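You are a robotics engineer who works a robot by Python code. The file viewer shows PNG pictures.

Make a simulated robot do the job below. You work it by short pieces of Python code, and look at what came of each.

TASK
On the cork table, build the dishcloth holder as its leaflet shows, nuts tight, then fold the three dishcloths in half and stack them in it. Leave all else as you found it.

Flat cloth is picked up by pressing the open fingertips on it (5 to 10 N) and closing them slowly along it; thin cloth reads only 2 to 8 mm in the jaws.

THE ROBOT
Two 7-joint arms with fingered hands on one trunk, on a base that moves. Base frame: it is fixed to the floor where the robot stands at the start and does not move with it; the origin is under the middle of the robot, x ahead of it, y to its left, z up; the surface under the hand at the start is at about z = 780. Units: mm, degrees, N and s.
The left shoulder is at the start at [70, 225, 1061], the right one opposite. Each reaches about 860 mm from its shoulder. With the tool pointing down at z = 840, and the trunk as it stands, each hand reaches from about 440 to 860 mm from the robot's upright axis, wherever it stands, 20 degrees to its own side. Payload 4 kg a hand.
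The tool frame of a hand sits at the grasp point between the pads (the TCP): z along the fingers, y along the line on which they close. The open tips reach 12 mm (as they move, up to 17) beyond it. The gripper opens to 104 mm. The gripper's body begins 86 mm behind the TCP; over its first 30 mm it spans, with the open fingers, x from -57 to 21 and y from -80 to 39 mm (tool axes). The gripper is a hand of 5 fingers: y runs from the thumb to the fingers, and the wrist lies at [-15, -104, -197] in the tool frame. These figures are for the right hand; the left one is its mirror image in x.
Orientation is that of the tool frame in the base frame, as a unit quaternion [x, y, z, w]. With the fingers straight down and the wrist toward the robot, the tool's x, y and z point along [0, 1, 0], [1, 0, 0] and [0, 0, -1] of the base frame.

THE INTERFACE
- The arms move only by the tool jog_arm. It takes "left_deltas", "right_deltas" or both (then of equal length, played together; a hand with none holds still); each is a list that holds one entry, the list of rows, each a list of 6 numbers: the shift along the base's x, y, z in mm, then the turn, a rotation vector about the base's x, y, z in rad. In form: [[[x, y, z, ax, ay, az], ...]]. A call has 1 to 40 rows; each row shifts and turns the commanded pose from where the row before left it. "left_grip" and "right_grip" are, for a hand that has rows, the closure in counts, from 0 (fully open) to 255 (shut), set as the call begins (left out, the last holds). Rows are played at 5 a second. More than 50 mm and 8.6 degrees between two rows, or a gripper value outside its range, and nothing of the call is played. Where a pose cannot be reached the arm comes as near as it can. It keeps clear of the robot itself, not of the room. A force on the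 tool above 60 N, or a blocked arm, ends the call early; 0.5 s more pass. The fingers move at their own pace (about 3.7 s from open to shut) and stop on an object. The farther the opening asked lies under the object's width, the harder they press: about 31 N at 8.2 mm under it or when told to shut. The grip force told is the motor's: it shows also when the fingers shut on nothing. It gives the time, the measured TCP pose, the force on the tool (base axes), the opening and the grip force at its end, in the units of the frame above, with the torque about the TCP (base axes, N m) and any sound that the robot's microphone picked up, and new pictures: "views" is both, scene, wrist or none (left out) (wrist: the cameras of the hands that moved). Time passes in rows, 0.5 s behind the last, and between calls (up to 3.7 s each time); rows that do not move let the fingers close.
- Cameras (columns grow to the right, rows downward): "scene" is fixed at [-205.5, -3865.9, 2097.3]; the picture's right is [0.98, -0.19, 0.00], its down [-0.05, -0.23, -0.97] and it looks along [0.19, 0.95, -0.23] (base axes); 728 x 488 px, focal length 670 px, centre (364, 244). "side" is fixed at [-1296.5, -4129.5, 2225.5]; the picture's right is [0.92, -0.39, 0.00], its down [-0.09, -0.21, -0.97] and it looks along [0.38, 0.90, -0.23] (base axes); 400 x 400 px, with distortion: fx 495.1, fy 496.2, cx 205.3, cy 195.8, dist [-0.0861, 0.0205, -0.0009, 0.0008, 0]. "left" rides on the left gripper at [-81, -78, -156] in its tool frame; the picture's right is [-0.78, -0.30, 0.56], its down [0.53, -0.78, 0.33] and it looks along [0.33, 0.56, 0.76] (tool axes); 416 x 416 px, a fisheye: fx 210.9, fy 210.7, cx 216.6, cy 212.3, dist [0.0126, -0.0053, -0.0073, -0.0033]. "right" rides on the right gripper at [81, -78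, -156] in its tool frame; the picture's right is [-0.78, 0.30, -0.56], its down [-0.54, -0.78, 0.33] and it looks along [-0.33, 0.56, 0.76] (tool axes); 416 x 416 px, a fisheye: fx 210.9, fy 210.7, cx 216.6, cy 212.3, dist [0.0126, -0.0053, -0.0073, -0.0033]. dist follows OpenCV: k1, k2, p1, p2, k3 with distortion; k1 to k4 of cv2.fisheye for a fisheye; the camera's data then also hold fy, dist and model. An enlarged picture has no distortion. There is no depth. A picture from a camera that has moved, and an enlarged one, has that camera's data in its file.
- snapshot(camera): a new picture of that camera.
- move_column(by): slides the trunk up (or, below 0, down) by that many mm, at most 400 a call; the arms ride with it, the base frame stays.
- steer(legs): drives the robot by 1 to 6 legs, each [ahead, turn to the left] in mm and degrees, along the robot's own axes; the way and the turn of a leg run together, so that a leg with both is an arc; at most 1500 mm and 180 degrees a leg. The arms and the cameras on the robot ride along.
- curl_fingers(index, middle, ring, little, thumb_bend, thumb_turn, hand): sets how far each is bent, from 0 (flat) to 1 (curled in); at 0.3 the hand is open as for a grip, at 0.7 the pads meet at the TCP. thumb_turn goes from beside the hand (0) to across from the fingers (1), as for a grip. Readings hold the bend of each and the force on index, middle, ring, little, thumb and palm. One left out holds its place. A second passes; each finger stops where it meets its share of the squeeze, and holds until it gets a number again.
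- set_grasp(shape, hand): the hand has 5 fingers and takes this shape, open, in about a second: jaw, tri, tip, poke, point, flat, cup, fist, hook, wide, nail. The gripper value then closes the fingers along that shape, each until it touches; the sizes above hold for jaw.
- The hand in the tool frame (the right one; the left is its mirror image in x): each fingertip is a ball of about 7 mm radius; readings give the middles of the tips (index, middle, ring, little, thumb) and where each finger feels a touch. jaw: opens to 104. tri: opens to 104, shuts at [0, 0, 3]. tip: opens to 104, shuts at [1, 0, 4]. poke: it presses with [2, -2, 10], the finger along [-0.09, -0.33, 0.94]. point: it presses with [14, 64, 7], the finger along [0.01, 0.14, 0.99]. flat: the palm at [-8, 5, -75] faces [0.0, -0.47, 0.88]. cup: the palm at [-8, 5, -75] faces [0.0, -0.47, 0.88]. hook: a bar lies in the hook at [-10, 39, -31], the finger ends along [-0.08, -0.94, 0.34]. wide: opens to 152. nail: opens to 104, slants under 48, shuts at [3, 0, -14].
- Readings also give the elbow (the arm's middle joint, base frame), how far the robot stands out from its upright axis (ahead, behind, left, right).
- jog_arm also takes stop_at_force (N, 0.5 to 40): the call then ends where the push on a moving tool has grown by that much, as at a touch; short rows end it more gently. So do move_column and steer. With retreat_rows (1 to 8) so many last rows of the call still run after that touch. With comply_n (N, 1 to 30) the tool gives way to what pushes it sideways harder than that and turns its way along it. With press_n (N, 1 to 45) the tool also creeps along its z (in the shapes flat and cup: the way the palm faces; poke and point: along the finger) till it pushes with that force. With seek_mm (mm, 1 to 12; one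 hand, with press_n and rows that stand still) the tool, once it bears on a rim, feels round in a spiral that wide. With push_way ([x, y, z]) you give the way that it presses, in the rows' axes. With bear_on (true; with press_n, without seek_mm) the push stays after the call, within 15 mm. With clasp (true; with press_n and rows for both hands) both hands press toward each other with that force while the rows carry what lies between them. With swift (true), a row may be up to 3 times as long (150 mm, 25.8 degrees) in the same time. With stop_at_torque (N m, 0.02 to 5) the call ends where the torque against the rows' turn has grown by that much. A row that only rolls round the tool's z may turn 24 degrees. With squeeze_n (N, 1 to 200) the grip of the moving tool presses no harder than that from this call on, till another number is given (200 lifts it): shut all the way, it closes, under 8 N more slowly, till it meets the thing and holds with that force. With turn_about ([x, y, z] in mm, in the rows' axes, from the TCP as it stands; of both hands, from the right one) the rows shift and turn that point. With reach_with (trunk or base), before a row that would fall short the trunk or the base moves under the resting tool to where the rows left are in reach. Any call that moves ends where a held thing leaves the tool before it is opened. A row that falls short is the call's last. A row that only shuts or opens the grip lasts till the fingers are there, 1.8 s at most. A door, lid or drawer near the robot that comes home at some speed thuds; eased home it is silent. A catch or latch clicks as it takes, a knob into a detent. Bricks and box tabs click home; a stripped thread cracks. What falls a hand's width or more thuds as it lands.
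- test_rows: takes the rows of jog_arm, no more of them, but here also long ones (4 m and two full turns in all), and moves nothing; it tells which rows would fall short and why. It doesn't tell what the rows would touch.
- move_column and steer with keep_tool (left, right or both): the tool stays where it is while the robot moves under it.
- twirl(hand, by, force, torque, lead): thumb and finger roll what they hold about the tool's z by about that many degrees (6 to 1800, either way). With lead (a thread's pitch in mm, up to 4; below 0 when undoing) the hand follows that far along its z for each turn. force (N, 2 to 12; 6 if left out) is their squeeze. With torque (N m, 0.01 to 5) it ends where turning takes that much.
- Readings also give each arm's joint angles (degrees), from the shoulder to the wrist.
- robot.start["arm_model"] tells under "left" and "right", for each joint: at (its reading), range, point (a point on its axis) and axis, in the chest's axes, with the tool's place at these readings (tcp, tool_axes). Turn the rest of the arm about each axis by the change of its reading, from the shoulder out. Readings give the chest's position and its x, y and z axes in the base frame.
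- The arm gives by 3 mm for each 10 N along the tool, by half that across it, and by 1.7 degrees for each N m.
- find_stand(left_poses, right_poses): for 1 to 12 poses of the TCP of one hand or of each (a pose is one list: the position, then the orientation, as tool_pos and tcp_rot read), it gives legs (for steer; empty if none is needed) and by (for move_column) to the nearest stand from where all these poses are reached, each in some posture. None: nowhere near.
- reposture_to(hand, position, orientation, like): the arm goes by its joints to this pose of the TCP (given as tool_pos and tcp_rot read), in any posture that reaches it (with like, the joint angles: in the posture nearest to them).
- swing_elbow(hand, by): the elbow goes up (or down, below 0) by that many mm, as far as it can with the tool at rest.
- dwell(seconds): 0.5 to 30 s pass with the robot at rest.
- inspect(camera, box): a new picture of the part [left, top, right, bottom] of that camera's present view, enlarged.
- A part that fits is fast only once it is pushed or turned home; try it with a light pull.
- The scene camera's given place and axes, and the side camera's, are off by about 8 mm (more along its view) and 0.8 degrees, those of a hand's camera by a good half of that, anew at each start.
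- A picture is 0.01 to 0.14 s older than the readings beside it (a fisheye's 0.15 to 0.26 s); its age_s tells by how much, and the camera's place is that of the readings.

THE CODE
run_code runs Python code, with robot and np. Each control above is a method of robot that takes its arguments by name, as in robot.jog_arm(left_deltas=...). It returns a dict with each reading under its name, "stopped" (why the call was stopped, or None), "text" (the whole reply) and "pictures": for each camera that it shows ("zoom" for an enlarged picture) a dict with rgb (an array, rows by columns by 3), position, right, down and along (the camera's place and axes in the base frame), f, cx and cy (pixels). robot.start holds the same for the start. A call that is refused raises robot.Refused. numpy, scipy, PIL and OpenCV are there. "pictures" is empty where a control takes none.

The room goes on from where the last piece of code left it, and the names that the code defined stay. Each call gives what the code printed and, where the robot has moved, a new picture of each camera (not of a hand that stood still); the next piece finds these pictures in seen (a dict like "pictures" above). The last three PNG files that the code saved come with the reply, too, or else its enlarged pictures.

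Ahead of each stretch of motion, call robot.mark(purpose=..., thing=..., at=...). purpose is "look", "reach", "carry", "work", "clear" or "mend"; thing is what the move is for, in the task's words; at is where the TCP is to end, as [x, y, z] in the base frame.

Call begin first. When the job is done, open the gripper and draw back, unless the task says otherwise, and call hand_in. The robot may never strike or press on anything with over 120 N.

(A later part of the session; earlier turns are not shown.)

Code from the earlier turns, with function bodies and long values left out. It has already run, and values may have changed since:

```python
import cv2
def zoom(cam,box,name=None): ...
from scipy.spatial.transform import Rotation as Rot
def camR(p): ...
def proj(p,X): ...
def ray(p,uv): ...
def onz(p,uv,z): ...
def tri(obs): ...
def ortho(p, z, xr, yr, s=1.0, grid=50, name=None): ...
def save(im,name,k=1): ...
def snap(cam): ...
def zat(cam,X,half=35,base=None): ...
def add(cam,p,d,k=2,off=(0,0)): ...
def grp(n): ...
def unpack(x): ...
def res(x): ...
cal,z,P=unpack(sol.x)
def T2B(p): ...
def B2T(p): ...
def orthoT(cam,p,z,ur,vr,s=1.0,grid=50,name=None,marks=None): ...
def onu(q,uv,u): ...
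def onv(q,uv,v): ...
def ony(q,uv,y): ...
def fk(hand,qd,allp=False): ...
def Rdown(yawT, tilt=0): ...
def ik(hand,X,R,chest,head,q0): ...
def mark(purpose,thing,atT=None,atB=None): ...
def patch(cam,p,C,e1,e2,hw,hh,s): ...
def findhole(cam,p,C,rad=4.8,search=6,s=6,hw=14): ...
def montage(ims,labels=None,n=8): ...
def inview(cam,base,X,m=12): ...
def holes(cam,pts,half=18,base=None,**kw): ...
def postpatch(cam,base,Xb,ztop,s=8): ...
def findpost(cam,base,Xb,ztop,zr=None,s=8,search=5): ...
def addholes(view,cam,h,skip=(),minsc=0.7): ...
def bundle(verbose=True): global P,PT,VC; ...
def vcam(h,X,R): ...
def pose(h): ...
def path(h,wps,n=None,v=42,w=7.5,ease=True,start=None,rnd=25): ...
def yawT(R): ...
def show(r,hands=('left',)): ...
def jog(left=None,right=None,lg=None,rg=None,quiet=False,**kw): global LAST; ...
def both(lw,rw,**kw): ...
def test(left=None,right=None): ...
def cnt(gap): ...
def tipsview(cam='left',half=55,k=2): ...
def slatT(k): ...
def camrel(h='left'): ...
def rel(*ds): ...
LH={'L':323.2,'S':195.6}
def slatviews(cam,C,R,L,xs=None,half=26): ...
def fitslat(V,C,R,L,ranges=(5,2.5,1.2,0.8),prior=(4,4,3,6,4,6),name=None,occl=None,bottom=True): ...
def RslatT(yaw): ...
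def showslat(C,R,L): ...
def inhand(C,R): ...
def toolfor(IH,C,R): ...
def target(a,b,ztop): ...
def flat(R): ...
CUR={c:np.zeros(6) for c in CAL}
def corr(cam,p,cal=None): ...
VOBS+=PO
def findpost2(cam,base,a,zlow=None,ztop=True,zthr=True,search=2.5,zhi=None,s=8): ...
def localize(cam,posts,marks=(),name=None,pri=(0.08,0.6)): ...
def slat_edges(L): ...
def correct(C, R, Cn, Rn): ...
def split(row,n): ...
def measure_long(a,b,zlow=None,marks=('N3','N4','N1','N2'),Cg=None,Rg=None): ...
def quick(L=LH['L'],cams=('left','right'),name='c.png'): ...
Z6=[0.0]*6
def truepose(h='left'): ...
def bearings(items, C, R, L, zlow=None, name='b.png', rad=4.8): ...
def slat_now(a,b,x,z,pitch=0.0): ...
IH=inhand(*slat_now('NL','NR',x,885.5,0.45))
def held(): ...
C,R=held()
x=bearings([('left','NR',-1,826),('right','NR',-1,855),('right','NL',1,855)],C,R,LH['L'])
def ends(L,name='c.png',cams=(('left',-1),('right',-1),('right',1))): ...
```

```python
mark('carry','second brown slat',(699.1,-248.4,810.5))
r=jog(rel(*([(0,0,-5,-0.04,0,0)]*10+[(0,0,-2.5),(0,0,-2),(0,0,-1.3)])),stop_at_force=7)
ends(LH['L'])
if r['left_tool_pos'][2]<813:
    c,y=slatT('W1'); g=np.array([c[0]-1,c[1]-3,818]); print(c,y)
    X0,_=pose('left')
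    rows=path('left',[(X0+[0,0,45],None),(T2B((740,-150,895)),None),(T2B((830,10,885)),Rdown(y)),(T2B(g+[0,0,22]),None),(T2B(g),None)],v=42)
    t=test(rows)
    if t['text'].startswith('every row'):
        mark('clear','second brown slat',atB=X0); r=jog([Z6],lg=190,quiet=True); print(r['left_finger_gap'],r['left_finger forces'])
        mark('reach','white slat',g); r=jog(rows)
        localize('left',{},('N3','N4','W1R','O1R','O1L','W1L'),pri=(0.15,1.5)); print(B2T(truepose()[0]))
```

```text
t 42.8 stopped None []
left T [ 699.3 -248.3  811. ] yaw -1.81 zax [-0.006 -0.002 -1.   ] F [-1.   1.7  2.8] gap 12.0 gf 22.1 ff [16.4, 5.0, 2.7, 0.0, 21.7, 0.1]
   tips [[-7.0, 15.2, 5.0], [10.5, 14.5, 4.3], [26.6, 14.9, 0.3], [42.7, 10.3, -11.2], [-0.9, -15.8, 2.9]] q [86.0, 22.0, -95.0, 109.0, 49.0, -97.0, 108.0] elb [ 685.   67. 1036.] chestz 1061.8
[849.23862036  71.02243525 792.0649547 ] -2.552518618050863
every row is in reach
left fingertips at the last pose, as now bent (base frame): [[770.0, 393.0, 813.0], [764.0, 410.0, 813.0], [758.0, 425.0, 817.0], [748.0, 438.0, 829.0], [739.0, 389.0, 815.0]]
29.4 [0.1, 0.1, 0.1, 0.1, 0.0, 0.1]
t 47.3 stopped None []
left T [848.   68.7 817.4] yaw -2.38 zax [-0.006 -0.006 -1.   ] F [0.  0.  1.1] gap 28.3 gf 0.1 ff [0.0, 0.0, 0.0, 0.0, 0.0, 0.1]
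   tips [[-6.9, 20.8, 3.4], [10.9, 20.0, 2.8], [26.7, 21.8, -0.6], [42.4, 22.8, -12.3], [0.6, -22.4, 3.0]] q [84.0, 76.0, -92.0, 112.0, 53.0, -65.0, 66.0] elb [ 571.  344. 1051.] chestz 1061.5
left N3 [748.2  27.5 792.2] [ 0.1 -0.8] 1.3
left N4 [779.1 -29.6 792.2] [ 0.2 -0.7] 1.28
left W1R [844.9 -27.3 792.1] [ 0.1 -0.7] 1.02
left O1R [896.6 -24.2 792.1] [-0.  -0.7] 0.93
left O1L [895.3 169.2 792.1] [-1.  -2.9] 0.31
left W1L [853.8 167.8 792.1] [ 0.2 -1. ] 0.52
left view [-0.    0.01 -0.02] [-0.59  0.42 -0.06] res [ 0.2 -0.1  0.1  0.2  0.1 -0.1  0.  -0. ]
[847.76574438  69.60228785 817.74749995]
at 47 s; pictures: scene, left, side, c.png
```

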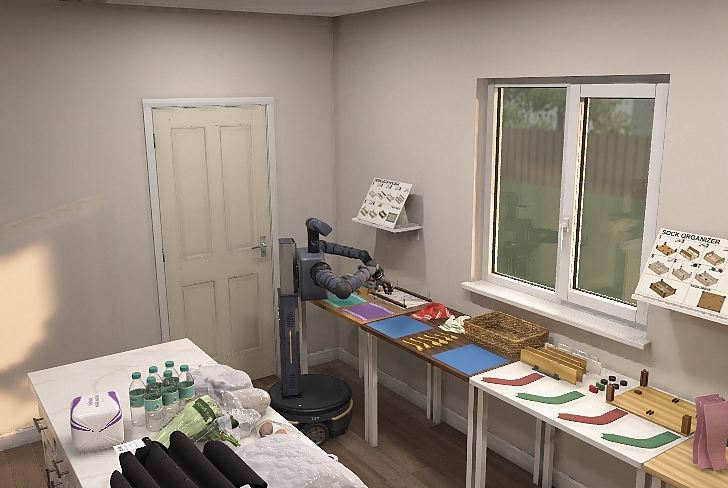

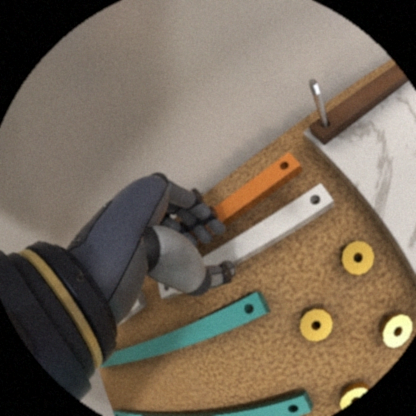

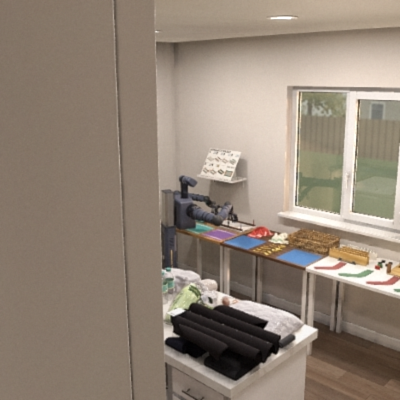

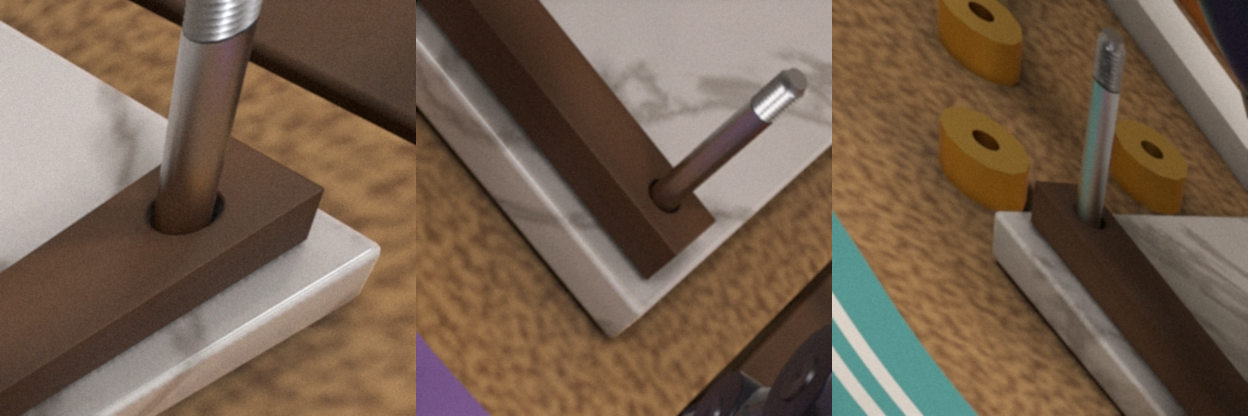

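```python
def pickdown(dz,du=0,dv=0,thing='slat',f=8):
    X,_=pose('left'); mark('reach',thing,atB=X+T2B([du,dv,dz]))
    w=np.array([6,6,5,4,2.5,1.5]); w/=w.sum()
    r=jog(rel(*[(du*(k==0),dv*(k==0),dz*a) for k,a in enumerate(w)]),stop_at_force=f); print(r.get('left_touch'))
    return r
r=pickdown(-24.8,0.3,-1,'white slat')
if r['stopped'] is None and max(r['left_finger forces'])<3:
    r=jog([Z6],lg=255,squeeze_n=22); print(r.get('left_touch'))
    c,y=slatT('W1'); C=T2B(c); R=RslatT(y+3)
    V=slatviews('left',C,R,LH['S'],xs=[-98,-45,70,98])
    C,R=fitslat(V,C,R,LH['S'],name='a.png'); showslat(C,R,LH['S'])
```

```text
t 48.9 stopped None []
left T [848.3  66.1 795.5] yaw -2.48 zax [ 0.002 -0.006 -1.   ] F [-0.3 -0.4  5. ] gap 28.0 gf 0.2 ff [0.0, 4.4, 0.1, 0.1, 0.0, 0.0]
   tips [[-6.9, 20.8, 3.4], [11.0, 19.7, 4.3], [26.7, 21.8, -0.6], [42.4, 22.8, -12.3], [0.6, -22.4, 3.0]] q [82.0, 75.0, -93.0, 111.0, 49.0, -63.0, 69.0] elb [ 574.  342. 1045.] chestz 1061.6
[None, [11.8, 36.9, 2.5], None, None, None]
at 49 s; pictures: scene, left, side
```

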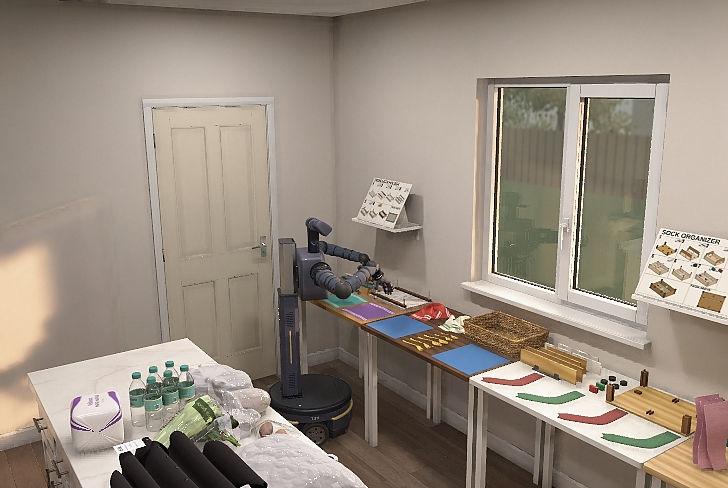

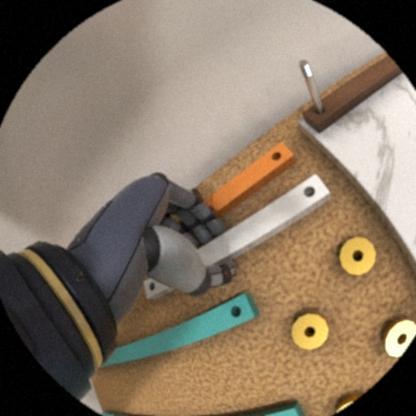

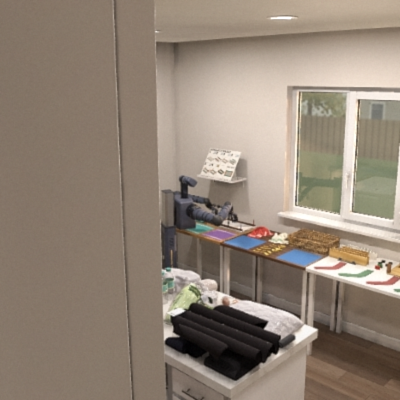

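```python
mark('reach','white slat',(843,66,792.8))
r=jog(rel((-2,0,1),(-2,0,0),(-2,0,-0.8)),stop_at_force=10); print(r.get('left_touch'))
if r['stopped'] is None and max(r['left_finger forces'])<3:
    r=jog([Z6],lg=255,squeeze_n=22); print(r.get('left_touch'))
    X,Rt=pose('left'); C=X+Rt@[4,0.5,0.7]; R=RslatT(yawT(Rt)+3)
    V=slatviews('left',C,R,LH['S'],xs=[-98,-45,70,98])
    C,R=fitslat(V,C,R,LH['S'],name='a.png'); showslat(C,R,LH['S'])
```

```text
t 49.9 stopped None []
left T [842.2  66.7 792.4] yaw -2.48 zax [ 0.003 -0.008 -1.   ] F [0.1 1.  0.8] gap 28.3 gf 0.0 ff [0.1, 0.1, 0.1, 0.0, 0.1, 0.1]
   tips [[-6.6, 20.5, 4.3], [10.9, 20.8, 4.6], [26.7, 21.8, -0.6], [42.4, 22.8, -12.3], [0.6, -22.4, 3.0]] q [81.0, 76.0, -93.0, 113.0, 48.0, -63.0, 70.0] elb [ 571.  344. 1045.] chestz 1061.5
None
t 51.4 stopped None []
left T [842.4  66.6 792.4] yaw -2.64 zax [ 0.002 -0.006 -1.   ] F [-0.1  1.2  0.8] gap 16.2 gf 22.1 ff [11.2, 6.3, 2.3, 0.0, 19.8, 0.0]
   tips [[-5.1, 15.9, 3.5], [10.5, 14.9, 4.1], [28.1, 12.5, -0.9], [43.1, 12.0, -11.5], [-2.2, -14.6, 3.2]] q [81.0, 76.0, -93.0, 113.0, 48.0, -63.0, 70.0] elb [ 572.  344. 1045.] chestz 1061.5
[[-5.9, 11.4, 3.6], [9.8, 9.3, 4.1], [27.3, 8.0, -0.7], None, [-0.1, -11.1, 3.4]]
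fit n 69 med 0.89 x [-5.5  -5.6  -6.66  2.56 -6.41  3.89]
holes +x [841.7 162.  796.1]  -x [855.7 -31.9 774. ] yaw 4.13 pitch 6.49 roll 2.33
at 51 s; pictures: scene, left, side, a.png
```

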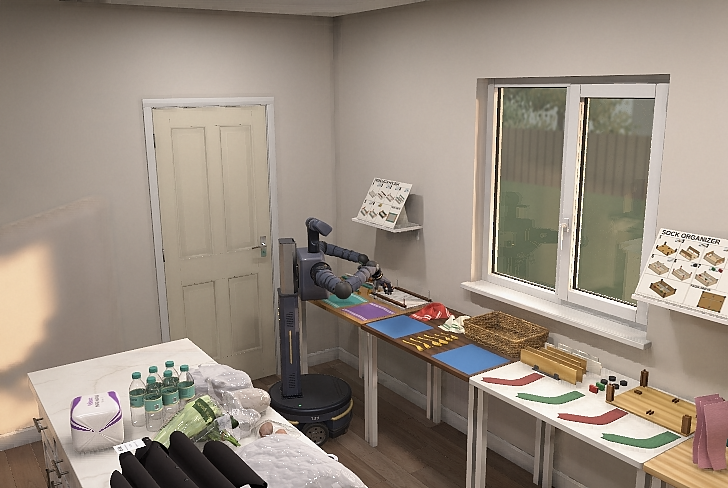

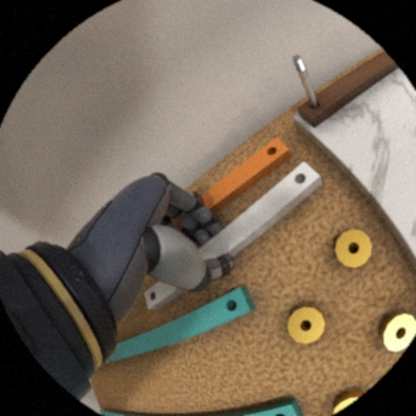

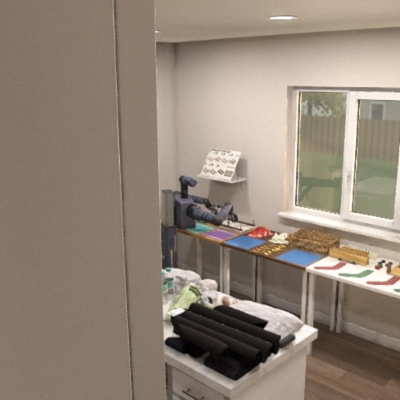

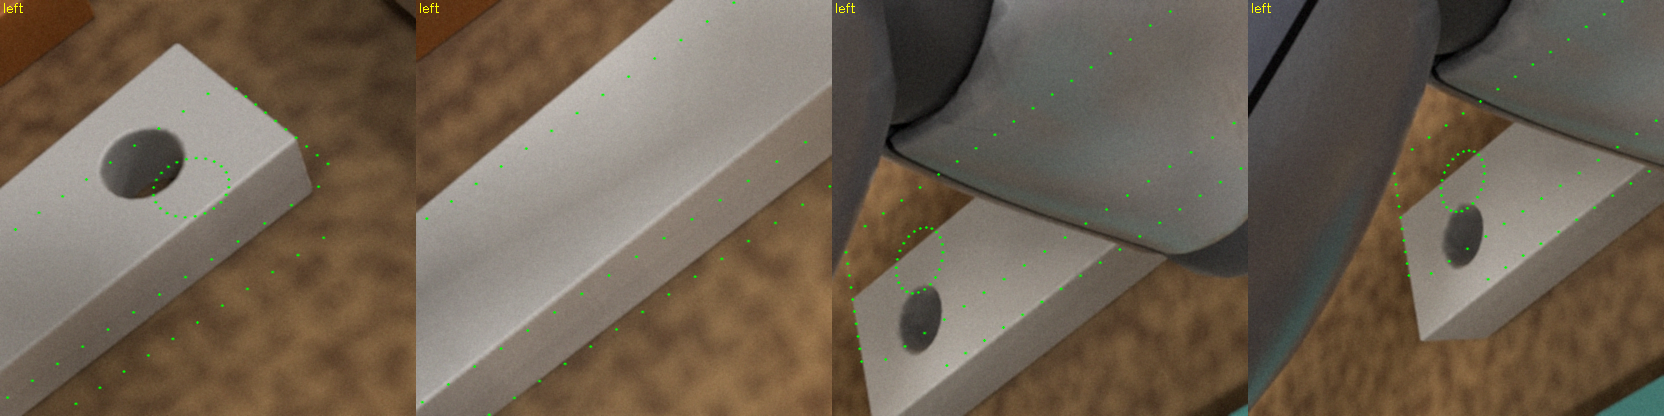

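```python
def twoholes(C,R,L,search=12,name='a.png'):
    base=snap('left'); out=[]; ims=[]
    for sg in (1,-1):
        H=C+R@[sg*L/2,0,0]; p=zat('left',H,32,corr('left',base))
        uv,X,sc,vis=findhole('left',p,H,4.9,search=search,hw=search+8,s=5); out.append(X); ims.append(vis); print('  hole',B2T(X).round(1),round(sc,2))
    save(montage(ims),name)
    x=out[0]-out[1]; print('  length',np.linalg.norm(x).round(1)); x[2]=0; x/=np.linalg.norm(x)
    return (out[0]+out[1])/2,np.array([x,np.cross([0,0,1.],x),[0,0,1.]]).T
CUR['left']=np.zeros(6)
X,Rt=pose('left'); C=X+Rt@[4,0.5,0.3]; R=RslatT(yawT(Rt)+6)
C,R=twoholes(C,R,LH['S']); showslat(C,R,LH['S'])
IH=inhand(C,R); print(IH[0])
for a,b in (('FL','NL'),('FR','NR')):
    Xt,Rt=toolfor(IH,*target(a,b,890)); print(B2T(Xt),yawT(Rt))
    rows=path('left',[(X+[0,0,60],None),(T2B((830,20,908)),Rdown(-25)),(Xt+T2B([0,30,18]),Rt),(Xt,Rt)],v=38)
    t=test(rows); print(len(rows))
```

```text
hole [835.1 167.  792.1] 0.77
  hole [852.5 -27.6 792.1] 0.9
  length 195.4
holes +x [835.1 167.1 792.1]  -x [852.5 -27.7 792.1] yaw 5.11 pitch 0.0 roll 0.0
[3.18572061 1.32521168 0.30641276]
[794.9386145  -81.69215588 890.32337185] -97.75233344177008
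every row is in reach
left fingertips at the last pose, as now bent (base frame): [[763.0, 219.0, 886.0], [778.0, 224.0, 886.0], [794.0, 231.0, 890.0], [808.0, 236.0, 902.0], [757.0, 250.0, 887.0]]
18
[ 794.90454216 -404.98967566  890.32337185] -97.75233344177008
every row is in reach
left fingertips at the last pose, as now bent (base frame): [[889.0, -78.0, 886.0], [904.0, -73.0, 886.0], [920.0, -67.0, 890.0], [934.0, -62.0, 902.0], [884.0, -48.0, 887.0]]
18
at 51 s; pictures: scene, side, a.png
```

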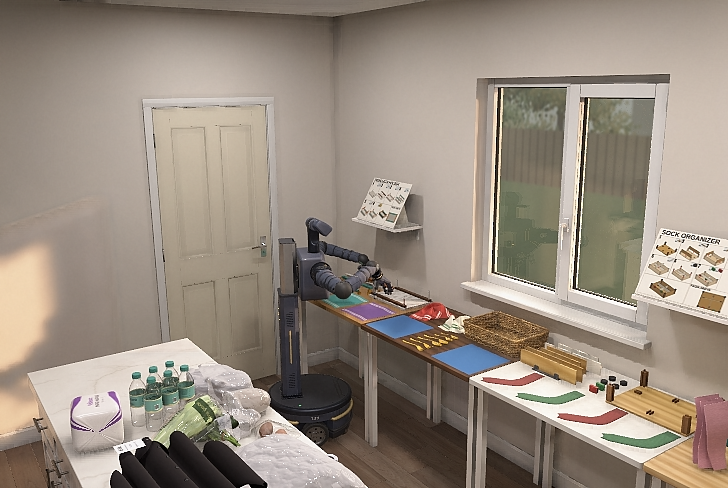

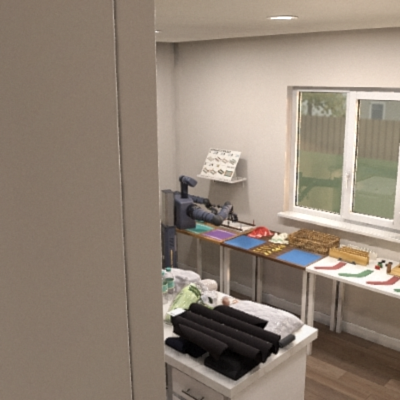

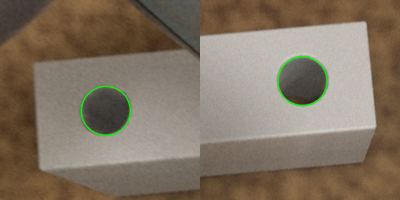

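```python
def carry_short(a,b,thing,z=888,via=None):
    X,R0=pose('left'); Xt,Rt=toolfor(IH,*target(a,b,z)); XT=B2T(X); TT=B2T(Xt)
    f=min(0.45,max(0.1,(XT[1]-60)/(XT[1]-TT[1])))
    mid=np.array([815,XT[1]+f*(TT[1]-XT[1]),910]); y0,y1=yawT(R0),yawT(Rt)
    rows=path('left',[(X+[0,0,55],None),(T2B(mid),Rdown(y0+(y1-y0)*0.3)),(Xt+T2B([0,25,20]),Rt),(Xt,Rt)],v=38)
    t=test(rows)
    if t['text'].startswith('every row'):
        mark('carry',thing,atB=Xt); return jog(rows)
r=carry_short('FR','NR','white slat')
C,R=held(); showslat(C,R,LH['S'])
x=bearings([('left','FR',1,832),('left','NR',-1,830),('right','FR',1,858),('right','NR',-1,855)],C,R,LH['S'],zlow=810)
```

```text
every row is in reach
left fingertips at the last pose, as now bent (base frame): [[889.0, -79.0, 884.0], [904.0, -74.0, 884.0], [920.0, -67.0, 888.0], [934.0, -62.0, 900.0], [884.0, -48.0, 885.0]]
t 55.8 stopped None []
left T [ 794.1 -405.   887.9] yaw -97.6 zax [-0.008  0.    -1.   ] F [ 1.   1.2 -0.1] gap 16.0 gf 22.7 ff [10.6, 7.7, 2.7, 0.0, 20.9, 0.0]
   tips [[-5.1, 15.9, 3.5], [10.5, 14.9, 4.1], [27.7, 14.0, 0.0], [43.1, 12.0, -11.5], [-1.1, -15.1, 3.5]] q [88.0, 2.0, -77.0, 41.0, 102.0, -67.0, -40.0] elb [ 657.  -43. 1053.] chestz 1061.3
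holes +x [ 894.9 -406.5  887.4]  -x [ 699.3 -407.   887.8] yaw -89.85 pitch -0.11 roll 0.07
left FR [3.15]
    left FR n [0.49 0.87] off -0.28 score 0.93
left NR [-1.7]
    left NR n [ 0.96 -0.26] off -3.09 score 0.96
right FR [0.95]
    right FR n [-0.01  1.  ] off 3.4 score 0.69
right NR [-0.55]
    right NR n [-0.02  1.  ] off 7.42 score 0.79
    z by left FR 889.2
    z by left NR 896.5
    z by right FR 886.0
    z by right NR 887.3
slat is off by du,dv,dyaw [-1.93  4.72 -1.45] res [ 1.3  -0.68 -1.14 -0.18]
at 56 s; pictures: scene, left, side, b.png
```

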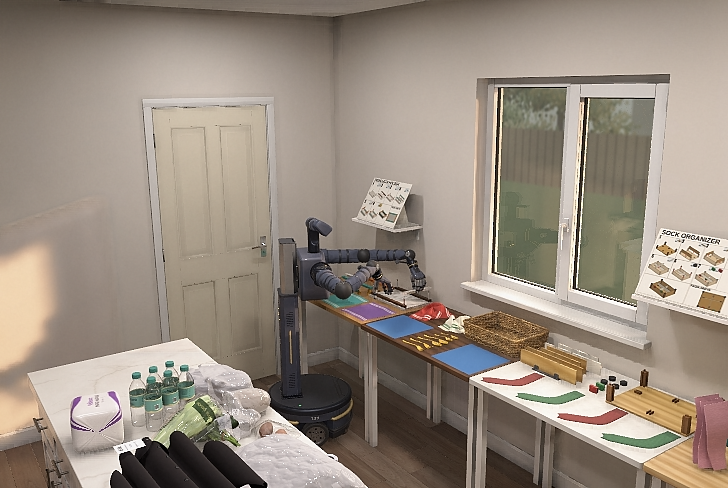

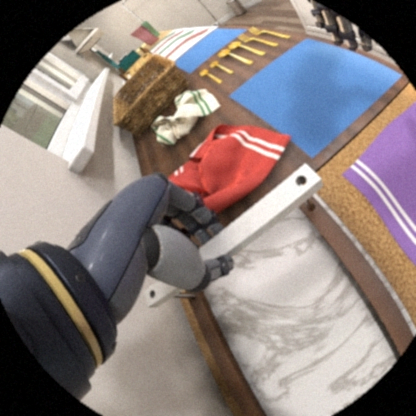

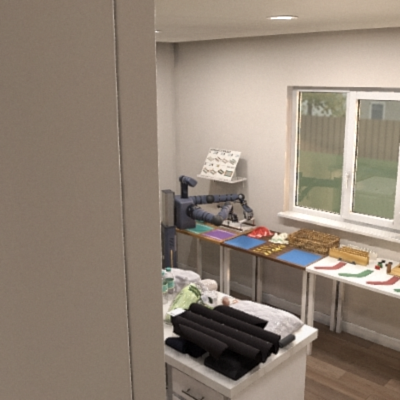

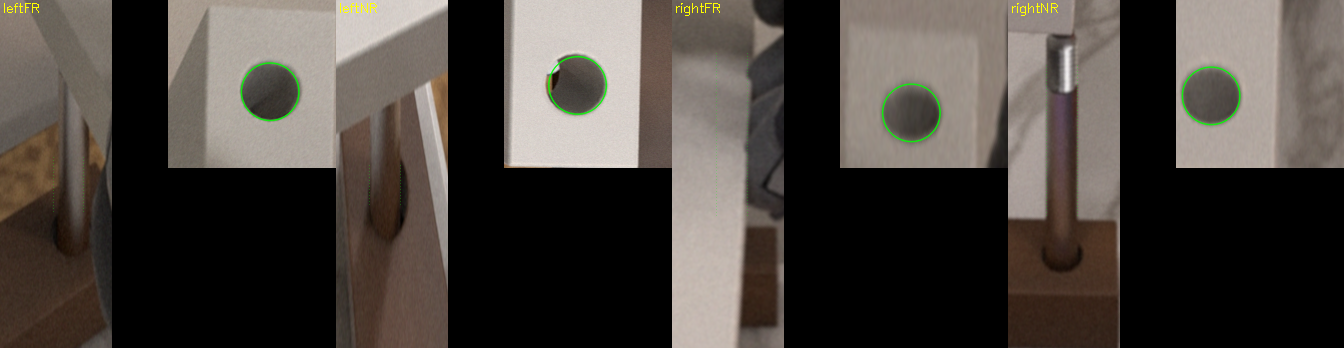

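```python
def bearings(items,C,R,L,zlow=None,name='b.png',rad=4.9,search=7):
    A=[];b=[];ims=[];lab=[];zs={};W=[]; last=0
    for c in CUR: CUR[c]=np.zeros(6)
    for cam,a,sg,zhi in items:
        base=snap(cam); H=C+R@[sg*L/2,0,0]
        if zhi is None:   # post hidden: use the offset of the post measured just before in this camera
            q=corr(cam,base); dp=P['t'+a]-q['position']; n=np.array([-dp[1],dp[0],0]); n/=np.linalg.norm(n)
            dp=dp-n*last*np.linalg.norm(dp)/lastd; vis=np.zeros((736,224,3),np.uint8); W.append(0.6)
        else:
            o,vis=findpost2(cam,base,a,zlow=zlow,ztop=False,zthr=False,zhi=zhi,search=search)
            q=corr(cam,o[0][1]); dp=ray(q,o[0][3]); W.append(1)
        n=np.array([-dp[1],dp[0],0]); n/=np.linalg.norm(n)
        if zhi is not None: last=(P['t'+a]-q['position'])@n; lastd=np.linalg.norm(P['t'+a]-q['position'])
        p=zat(cam,H,16 if cam=='right' else 30,corr(cam,base)); uv,X,sc,v2=findhole(cam,p,H,rad,search=10,hw=18,s=5)
        off=(X-q['position'])@n
        nT=B2T(n); xa=B2T(R[:,0]); yv=np.array([-xa[1],xa[0],0])
        A.append([nT[0],nT[1],sg*L/2*np.radians(1)*(yv@nT)]); b.append(off)
        zs[cam,a]=(q['position'],ray(corr(cam,p),uv))
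        print('   ',cam,a,'n',nT[:2].round(2),'off',round(off,2),'score',round(sc,2))
        ims+=[cv2.resize(vis[40:],None,fx=.75,fy=.75),v2]; lab+=[cam+a,'']
    save(montage(ims,lab),name)
    W=np.array(W); A=np.array(A); b=np.array(b); x=np.linalg.lstsq(A*W[:,None],b*W,rcond=None)[0]
    xa=R[:,0]; yv=np.array([-xa[1],xa[0],0]); zz=[]
    for cam,a,sg,zhi in items:
        o,d=zs[cam,a]; Hxy=P['t'+a]+T2B([x[0],x[1],0])+sg*L/2*np.radians(x[2])*yv
        zz.append((cam,a,float((o[2]+d[2]*np.linalg.norm(Hxy[:2]-o[:2])/np.linalg.norm(d[:2])).round(1))))
    print('z',zz); print('slat is off by du,dv,dyaw',x.round(2),'res',(A@x-b).round(2))
    return x
x=bearings([('left','FR',1,838),('left','NR',-1,845),('right','NR',-1,855),('right','FR',1,None)],C,R,LH['S'],zlow=810)
```

```text
left FR [4.5]
    left FR n [0.49 0.87] off 1.05 score 0.89
left NR [5.9]
    left NR n [ 0.94 -0.34] off 4.44 score 0.91
right NR [-0.55]
    right NR n [-0.02  1.  ] off 7.41 score 0.77
    right FR n [-0.02  1.  ] off 1.72 score 0.66
z [('left', 'FR', 881.6), ('left', 'NR', 900.8), ('right', 'NR', 882.1), ('right', 'FR', 882.7)]
slat is off by du,dv,dyaw [ 6.67  3.09 -2.49] res [ 1.23 -0.67 -0.23 -2.98]
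at 56 s; pictures: b.png
```

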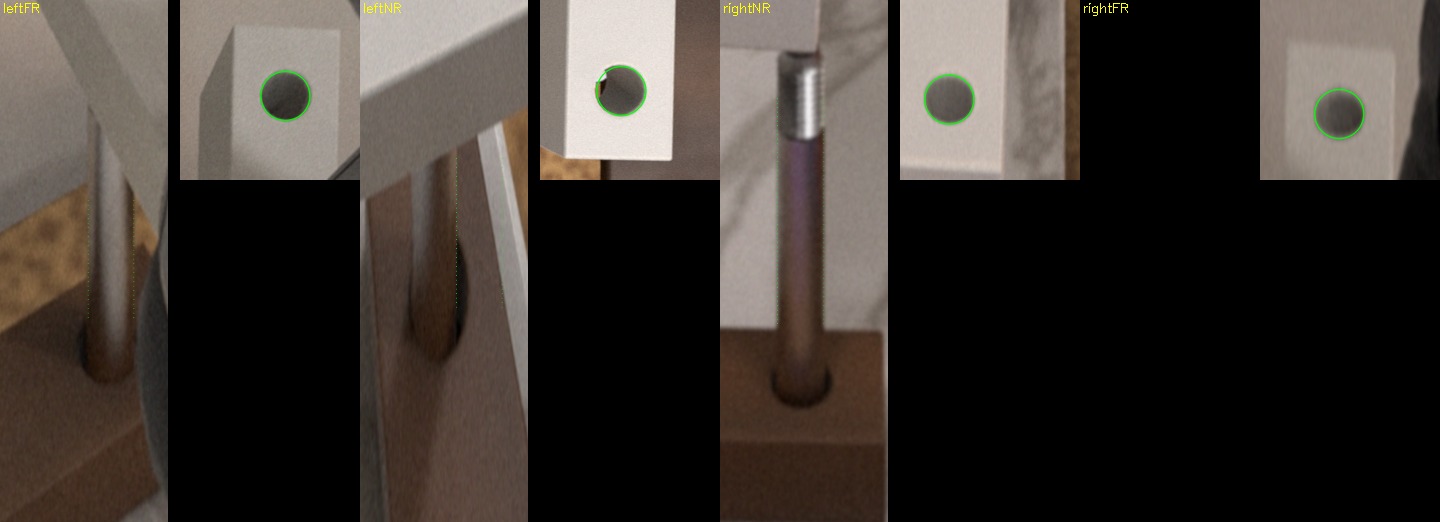

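```python
base=snap('left')
for a,zhi,c0 in (('FR',838,4.5),('NR',835,-1.7)):
    o,vis=findpost2('left',base,a,zlow=810,ztop=False,zthr=False,zhi=zhi,search=5 if a=='FR' else 3)
    VOBS.append(('left4','left',o[0][1],o[0][2],o[0][3],'line'))
pc=zat('left',P['CpFR'],20); save(pc['rgb'],'c.png',2); print(proj(corr('left',pc),P['CpFR'])*2)
bundle()
x=np.array([-1.2,4.6,-1.64])
IH=inhand(*slat_now('FR','NR',x,887))
mark('carry','white slat',(795.3,-409.6,884))
r=jog(split(np.r_[T2B([-x[0],-x[1],-3.5]),0,0,np.radians(-x[2])],2))
C,R=held()
x=bearings([('left','FR',1,838),('left','NR',-1,835),('right','NR',-1,855),('right','FR',1,None)],C,R,LH['S'],zlow=810,search=4)
```

```text
left FR [4.5]
left NR [-1.65]
[371.13329367 425.12203282]
{'left': (array([ 0.24, -0.23, -0.15]), array([-1.2,  1.3, -5.4])), 'right': (array([ 0.24,  0.26, -0.16]), array([-5.4,  2.5, -0.2])), 'scene': (array([-0.36, -0.25, -0.57]), array([  0.8,  -2.7, -10. ]))} {'slat': np.float64(792.0), 'nut': np.float64(792.1), 'pb': np.float64(796.8), 'pt': np.float64(864.2), 'cloth': np.float64(779.2)}
plate 23.05 [323.66 195.79] rms 0.57
left0 [-0.01 -0.02  0.01] [ 0.1  0.2 -0.2]
left1 [-0.01 -0.01 -0.04] [ 0.  -1.   1.6]
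left2 [0.01 0.01 0.02] [-0.1  0.5 -0.6]
left3 [-0.02  0.04 -0.01] [-0.3 -0.2  0.1]
left4 [ 0.04 -0.02  0.01] [ 0.2  0.3 -0.3]
right0 [0.04 0.01 0.02] [-0.   0.4 -0.1]
right1 [ 0.   -0.02 -0.01] [ 0.1 -0.6  1.3]
right2 [-0.06  0.03 -0.  ] [ 0.   0.  -0.5]
right3 [ 0.02 -0.01 -0.01] [-0.2  0.1 -0.2]
{'B1L': [720.8, 402.8], 'B1R': [721.1, 79.1], 'B2L': [799.7, 389.2], 'B2R': [800.1, 65.6], 'CgFL': [628.8, 391.2], 'CgFR': [628.9, 142.7], 'CpFL': [629.3, -178.5], 'CpFR': [631.0, -426.7], 'CpNL': [377.9, -176.1], 'CpNR': [378.3, -425.2], 'CtFL': [634.0, 102.2], 'CtFR': [625.9, -146.5], 'CtNL': [381.2, 112.1], 'CtNR': [374.0, -135.7], 'N1': [658.9, 21.4], 'N2': [702.0, -32.1], 'N3': [746.2, 26.7], 'N4': [777.0, -30.7], 'O1L': [894.4, 170.6], 'O1R': [894.8, -25.2], 'O2L': [899.2, 410.0], 'O2R': [901.4, 214.3], 'T1L': [666.7, 399.3], 'T1R': [676.3, 75.8], 'T2L': [756.2, 399.1], 'T2R': [756.7, 75.4], 'W1L': [851.7, 167.2], 'W1R': [843.0, -28.4], 'W2L': [851.2, 409.7], 'W2R': [850.9, 213.9], 'tNL': [698.2, -85.4], 'tNR': [698.5, -409.1], 'tFL': [894.0, -85.2], 'tFR': [894.3, -408.9]}
t 56.6 stopped None []
left T [ 795.4 -410.   884.4] yaw -96.32 zax [-0.01   0.001 -1.   ] F [-0.4  2.  -0.8] gap 15.7 gf 21.7 ff [10.1, 8.2, 3.0, 0.1, 21.3, 0.0]
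   tips [[-5.1, 15.9, 3.5], [10.5, 14.9, 4.1], [27.7, 14.0, 0.0], [43.1, 12.0, -11.5], [-0.2, -15.4, 2.9]] q [88.0, 1.0, -77.0, 39.0, 102.0, -67.0, -39.0] elb [ 655.  -49. 1052.] chestz 1061.3
left FR [1.8]
    left FR n [0.47 0.88] off -0.82 score 0.88
left NR [-0.0]
    left NR n [ 0.96 -0.28] off 0.18 score 0.98
right NR [0.15]
    right NR n [-0.02  1.  ] off 1.95 score 0.78
    right FR n [-0.02  1.  ] off 0.22 score 0.67
z [('left', 'FR', 883.7), ('left', 'NR', 887.2), ('right', 'NR', 884.3), ('right', 'FR', 883.0)]
slat is off by du,dv,dyaw [ 0.52  0.58 -0.78] res [ 0.4  -0.2  -0.06 -0.98]
at 57 s; pictures: scene, left, side, c.png, b.png
```

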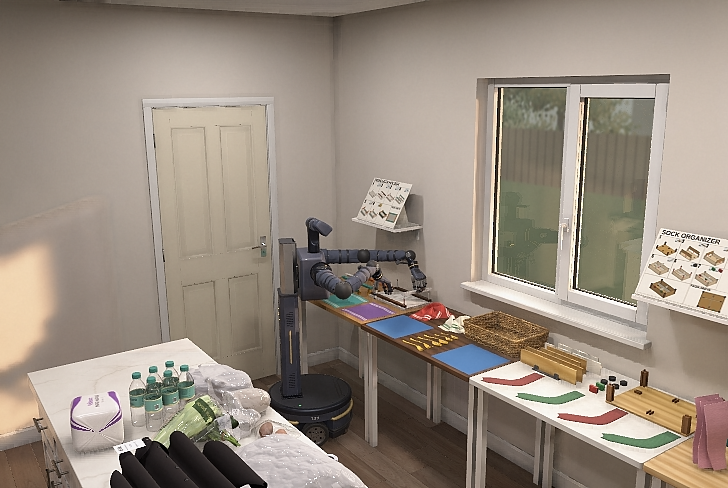

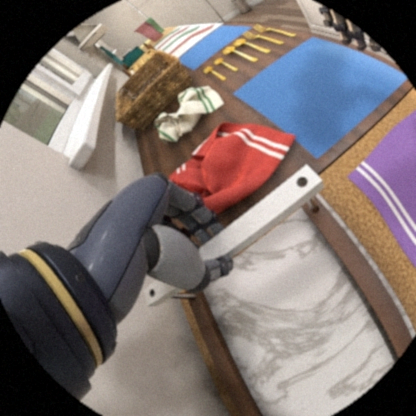

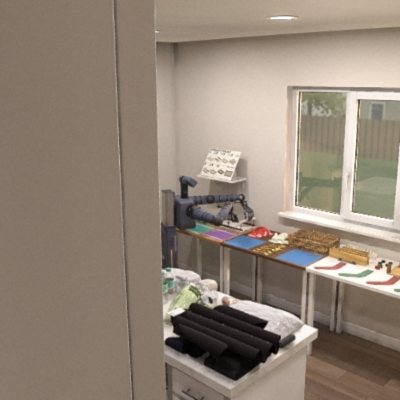

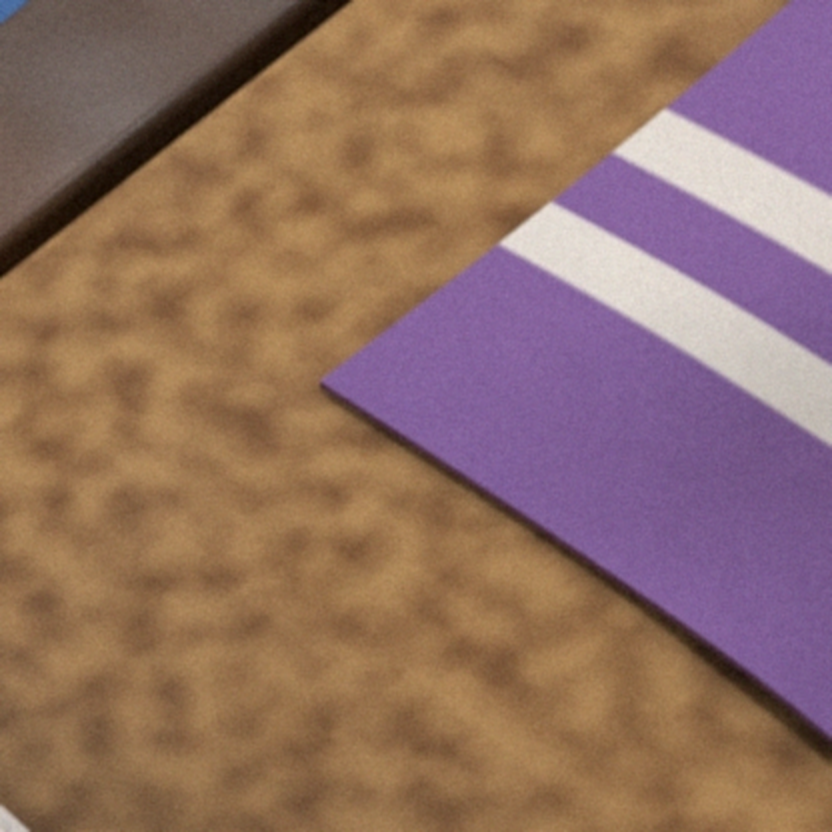

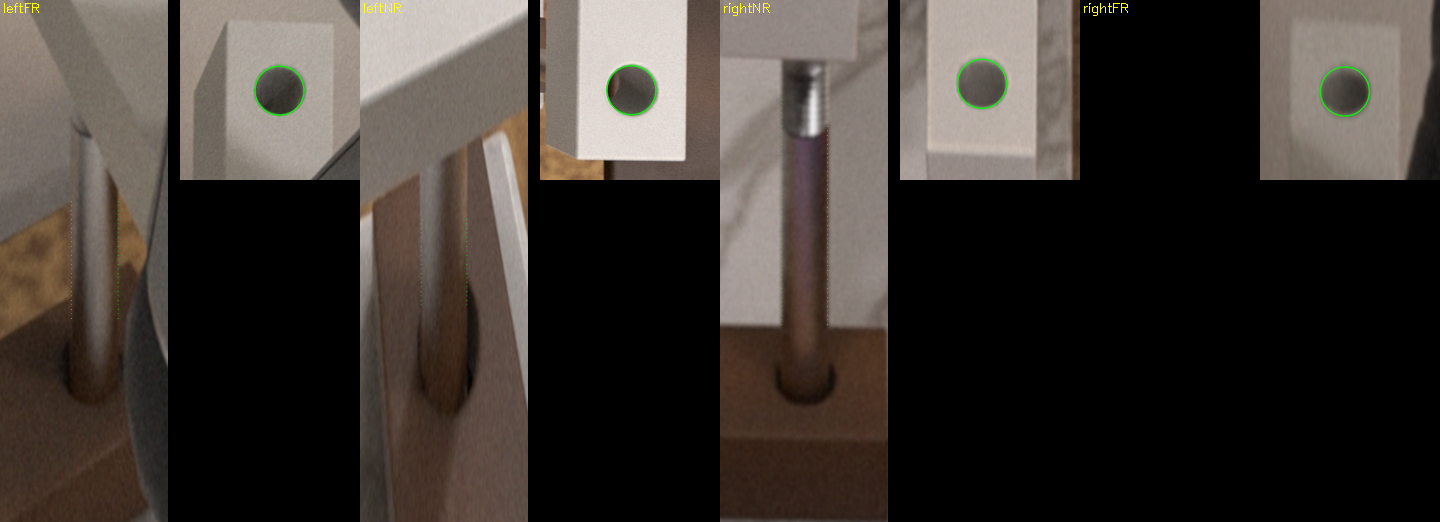

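```python
def worst(x,L): 
    return max(np.hypot(x[0],abs(x[1])+abs(np.radians(x[2]))*L/2) if L<250 else np.hypot(abs(x[0])+abs(np.radians(x[2]))*L/2,x[1]),0)
def enter(x,dz,thing):
    X,_=pose('left'); mark('carry',thing,atB=X+T2B([-x[0],-x[1],dz]))
    k=int(round((-dz-2)/3.2))
    return jog(rel((-x[0],-x[1],-2,0,0,-x[2]),*[(0,0,(dz+2)/k)]*k),stop_at_force=6)
IH=inhand(*slat_now('FR','NR',x,884))
r=jog(split(np.r_[T2B([-x[0],-x[1],-3]),0,0,np.radians(-x[2]*1.1)],2))
C,R=held()
ITR=[('left','FR',1,834),('left','NR',-1,832),('right','NR',-1,852),('right','FR',1,None)]
x=bearings(ITR,C,R,LH['S'],zlow=810,search=4)
if worst(x,LH['S'])<1.2:
    r=enter(x*0.8,-17,'white slat'); ends(LH['S'],cams=(('left',-1),('left',1),('right',-1),('right',1)))
```

```text
t 57.5 stopped None []
left T [ 795.3 -410.   881.3] yaw -95.39 zax [-0.008  0.    -1.   ] F [ 0.2  1.1 -0.5] gap 15.7 gf 21.7 ff [10.1, 8.2, 3.0, 0.0, 21.3, 0.1]
   tips [[-4.9, 14.8, 4.2], [10.5, 14.9, 4.1], [27.7, 14.0, 0.0], [43.1, 12.0, -11.5], [-0.2, -15.4, 2.9]] q [87.0, 2.0, -78.0, 40.0, 101.0, -66.0, -38.0] elb [ 656.  -46. 1051.] chestz 1061.3
left FR [1.7]
    left FR n [0.46 0.89] off -1.16 score 0.89
left NR [0.6]
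    left NR n [ 0.96 -0.27] off 0.75 score 1.0
right NR [0.15]
    right NR n [-0.02  1.  ] off 3.23 score 0.77
    right FR n [-0.02  1.  ] off -2.0 score 0.67
z [('left', 'FR', 879.2), ('left', 'NR', 884.7), ('right', 'NR', 881.4), ('right', 'FR', 879.5)]
slat is off by du,dv,dyaw [ 1.68  0.57 -1.58] res [ 0.06 -0.03 -0.01 -0.15]
at 57 s; pictures: scene, left, side, b.png
```

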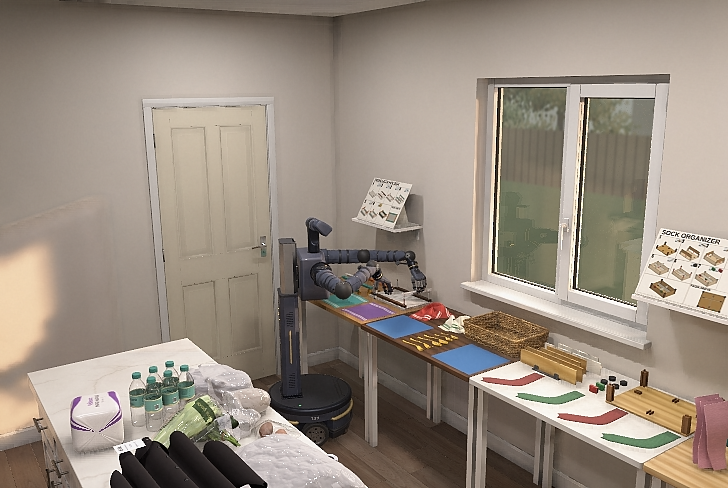

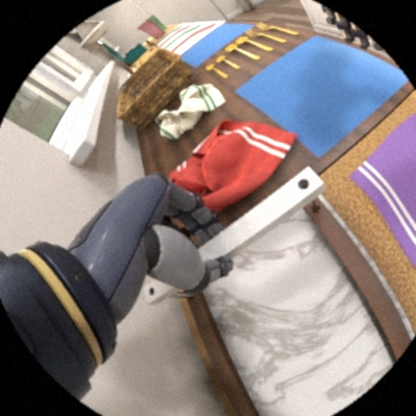

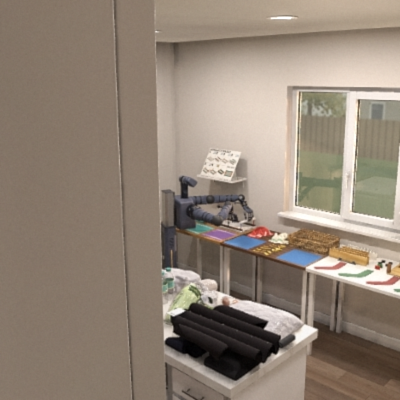

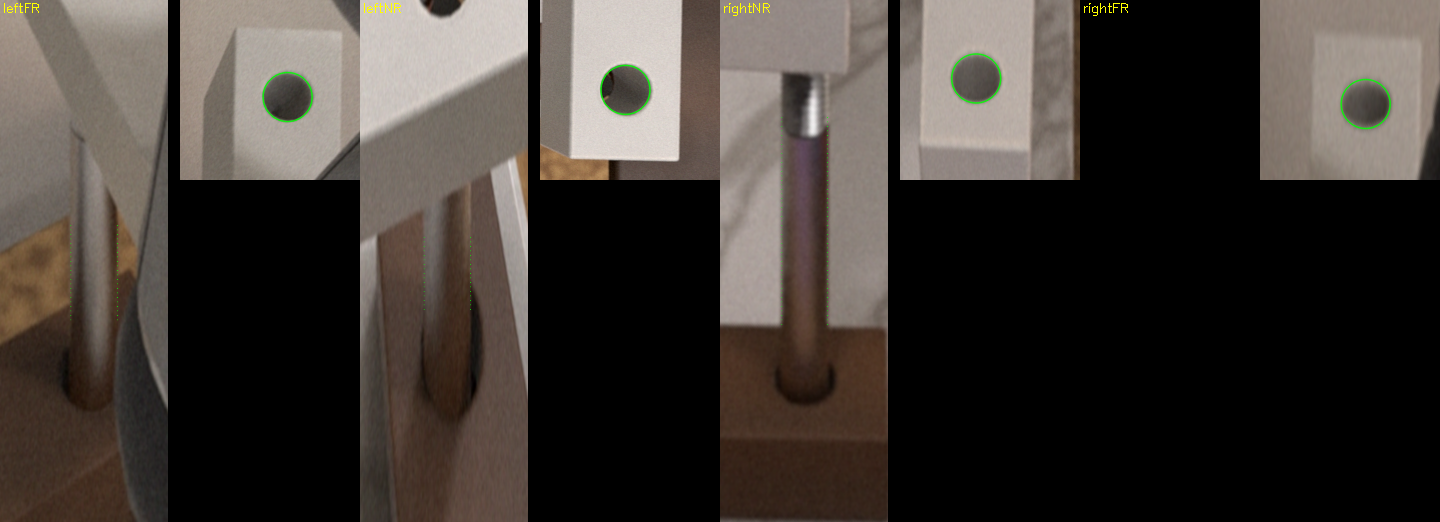

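```python
IH=inhand(*slat_now('FR','NR',x,880.5))
r=jog(split(np.r_[T2B([-x[0],-x[1],-0.5]),0,0,np.radians(-x[2])],2))
C,R=held()
x=bearings(ITR,C,R,LH['S'],zlow=810,search=4)
if worst(x,LH['S'])<1.2:
    r=enter(x*0.8,-16.5,'white slat'); ends(LH['S'],cams=(('left',-1),('left',1),('right',-1),('right',1)))
```

```text
t 58.1 stopped None []
left T [ 793.4 -410.7  880.8] yaw -93.66 zax [-0.006 -0.001 -1.   ] F [ 1.   0.6 -0.2] gap 15.7 gf 21.9 ff [10.1, 8.0, 2.8, 0.0, 20.9, 0.0]
   tips [[-4.9, 14.8, 4.2], [10.5, 14.9, 4.1], [27.7, 14.0, 0.0], [43.1, 12.0, -11.5], [-0.2, -15.4, 2.9]] q [88.0, 2.0, -81.0, 43.0, 103.0, -64.0, -34.0] elb [ 659.  -41. 1055.] chestz 1061.0
left FR [1.15]
    left FR n [0.43 0.9 ] off -0.54 score 0.89
left NR [0.6]
    left NR n [ 0.97 -0.23] off -0.39 score 1.03
right NR [-0.2]
    right NR n [-0.02  1.  ] off 1.05 score 0.78
    right FR n [-0.02  1.  ] off -0.41 score 0.69
z [('left', 'FR', 878.3), ('left', 'NR', 887.5), ('right', 'NR', 881.3), ('right', 'FR', 879.6)]
slat is off by du,dv,dyaw [-0.16  0.28 -0.45] res [ 0.03 -0.01 -0.   -0.07]
t 59.7 stopped None []
left T [ 793.7 -411.2  864.6] yaw -93.55 zax [-0.006 -0.001 -1.   ] F [0.6 1.1 0.1] gap 15.7 gf 22.1 ff [10.1, 8.1, 2.5, 0.1, 20.6, 0.0]
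   tips [[-4.9, 14.8, 4.2], [11.3, 15.4, 2.6], [27.7, 14.0, 0.0], [43.1, 12.0, -11.5], [-0.2, -15.4, 2.9]] q [87.0, 2.0, -81.0, 43.0, 102.0, -62.0, -35.0] elb [ 659.  -41. 1045.] chestz 1061.0
at 60 s; pictures: scene, left, side, b.png, c.png
```

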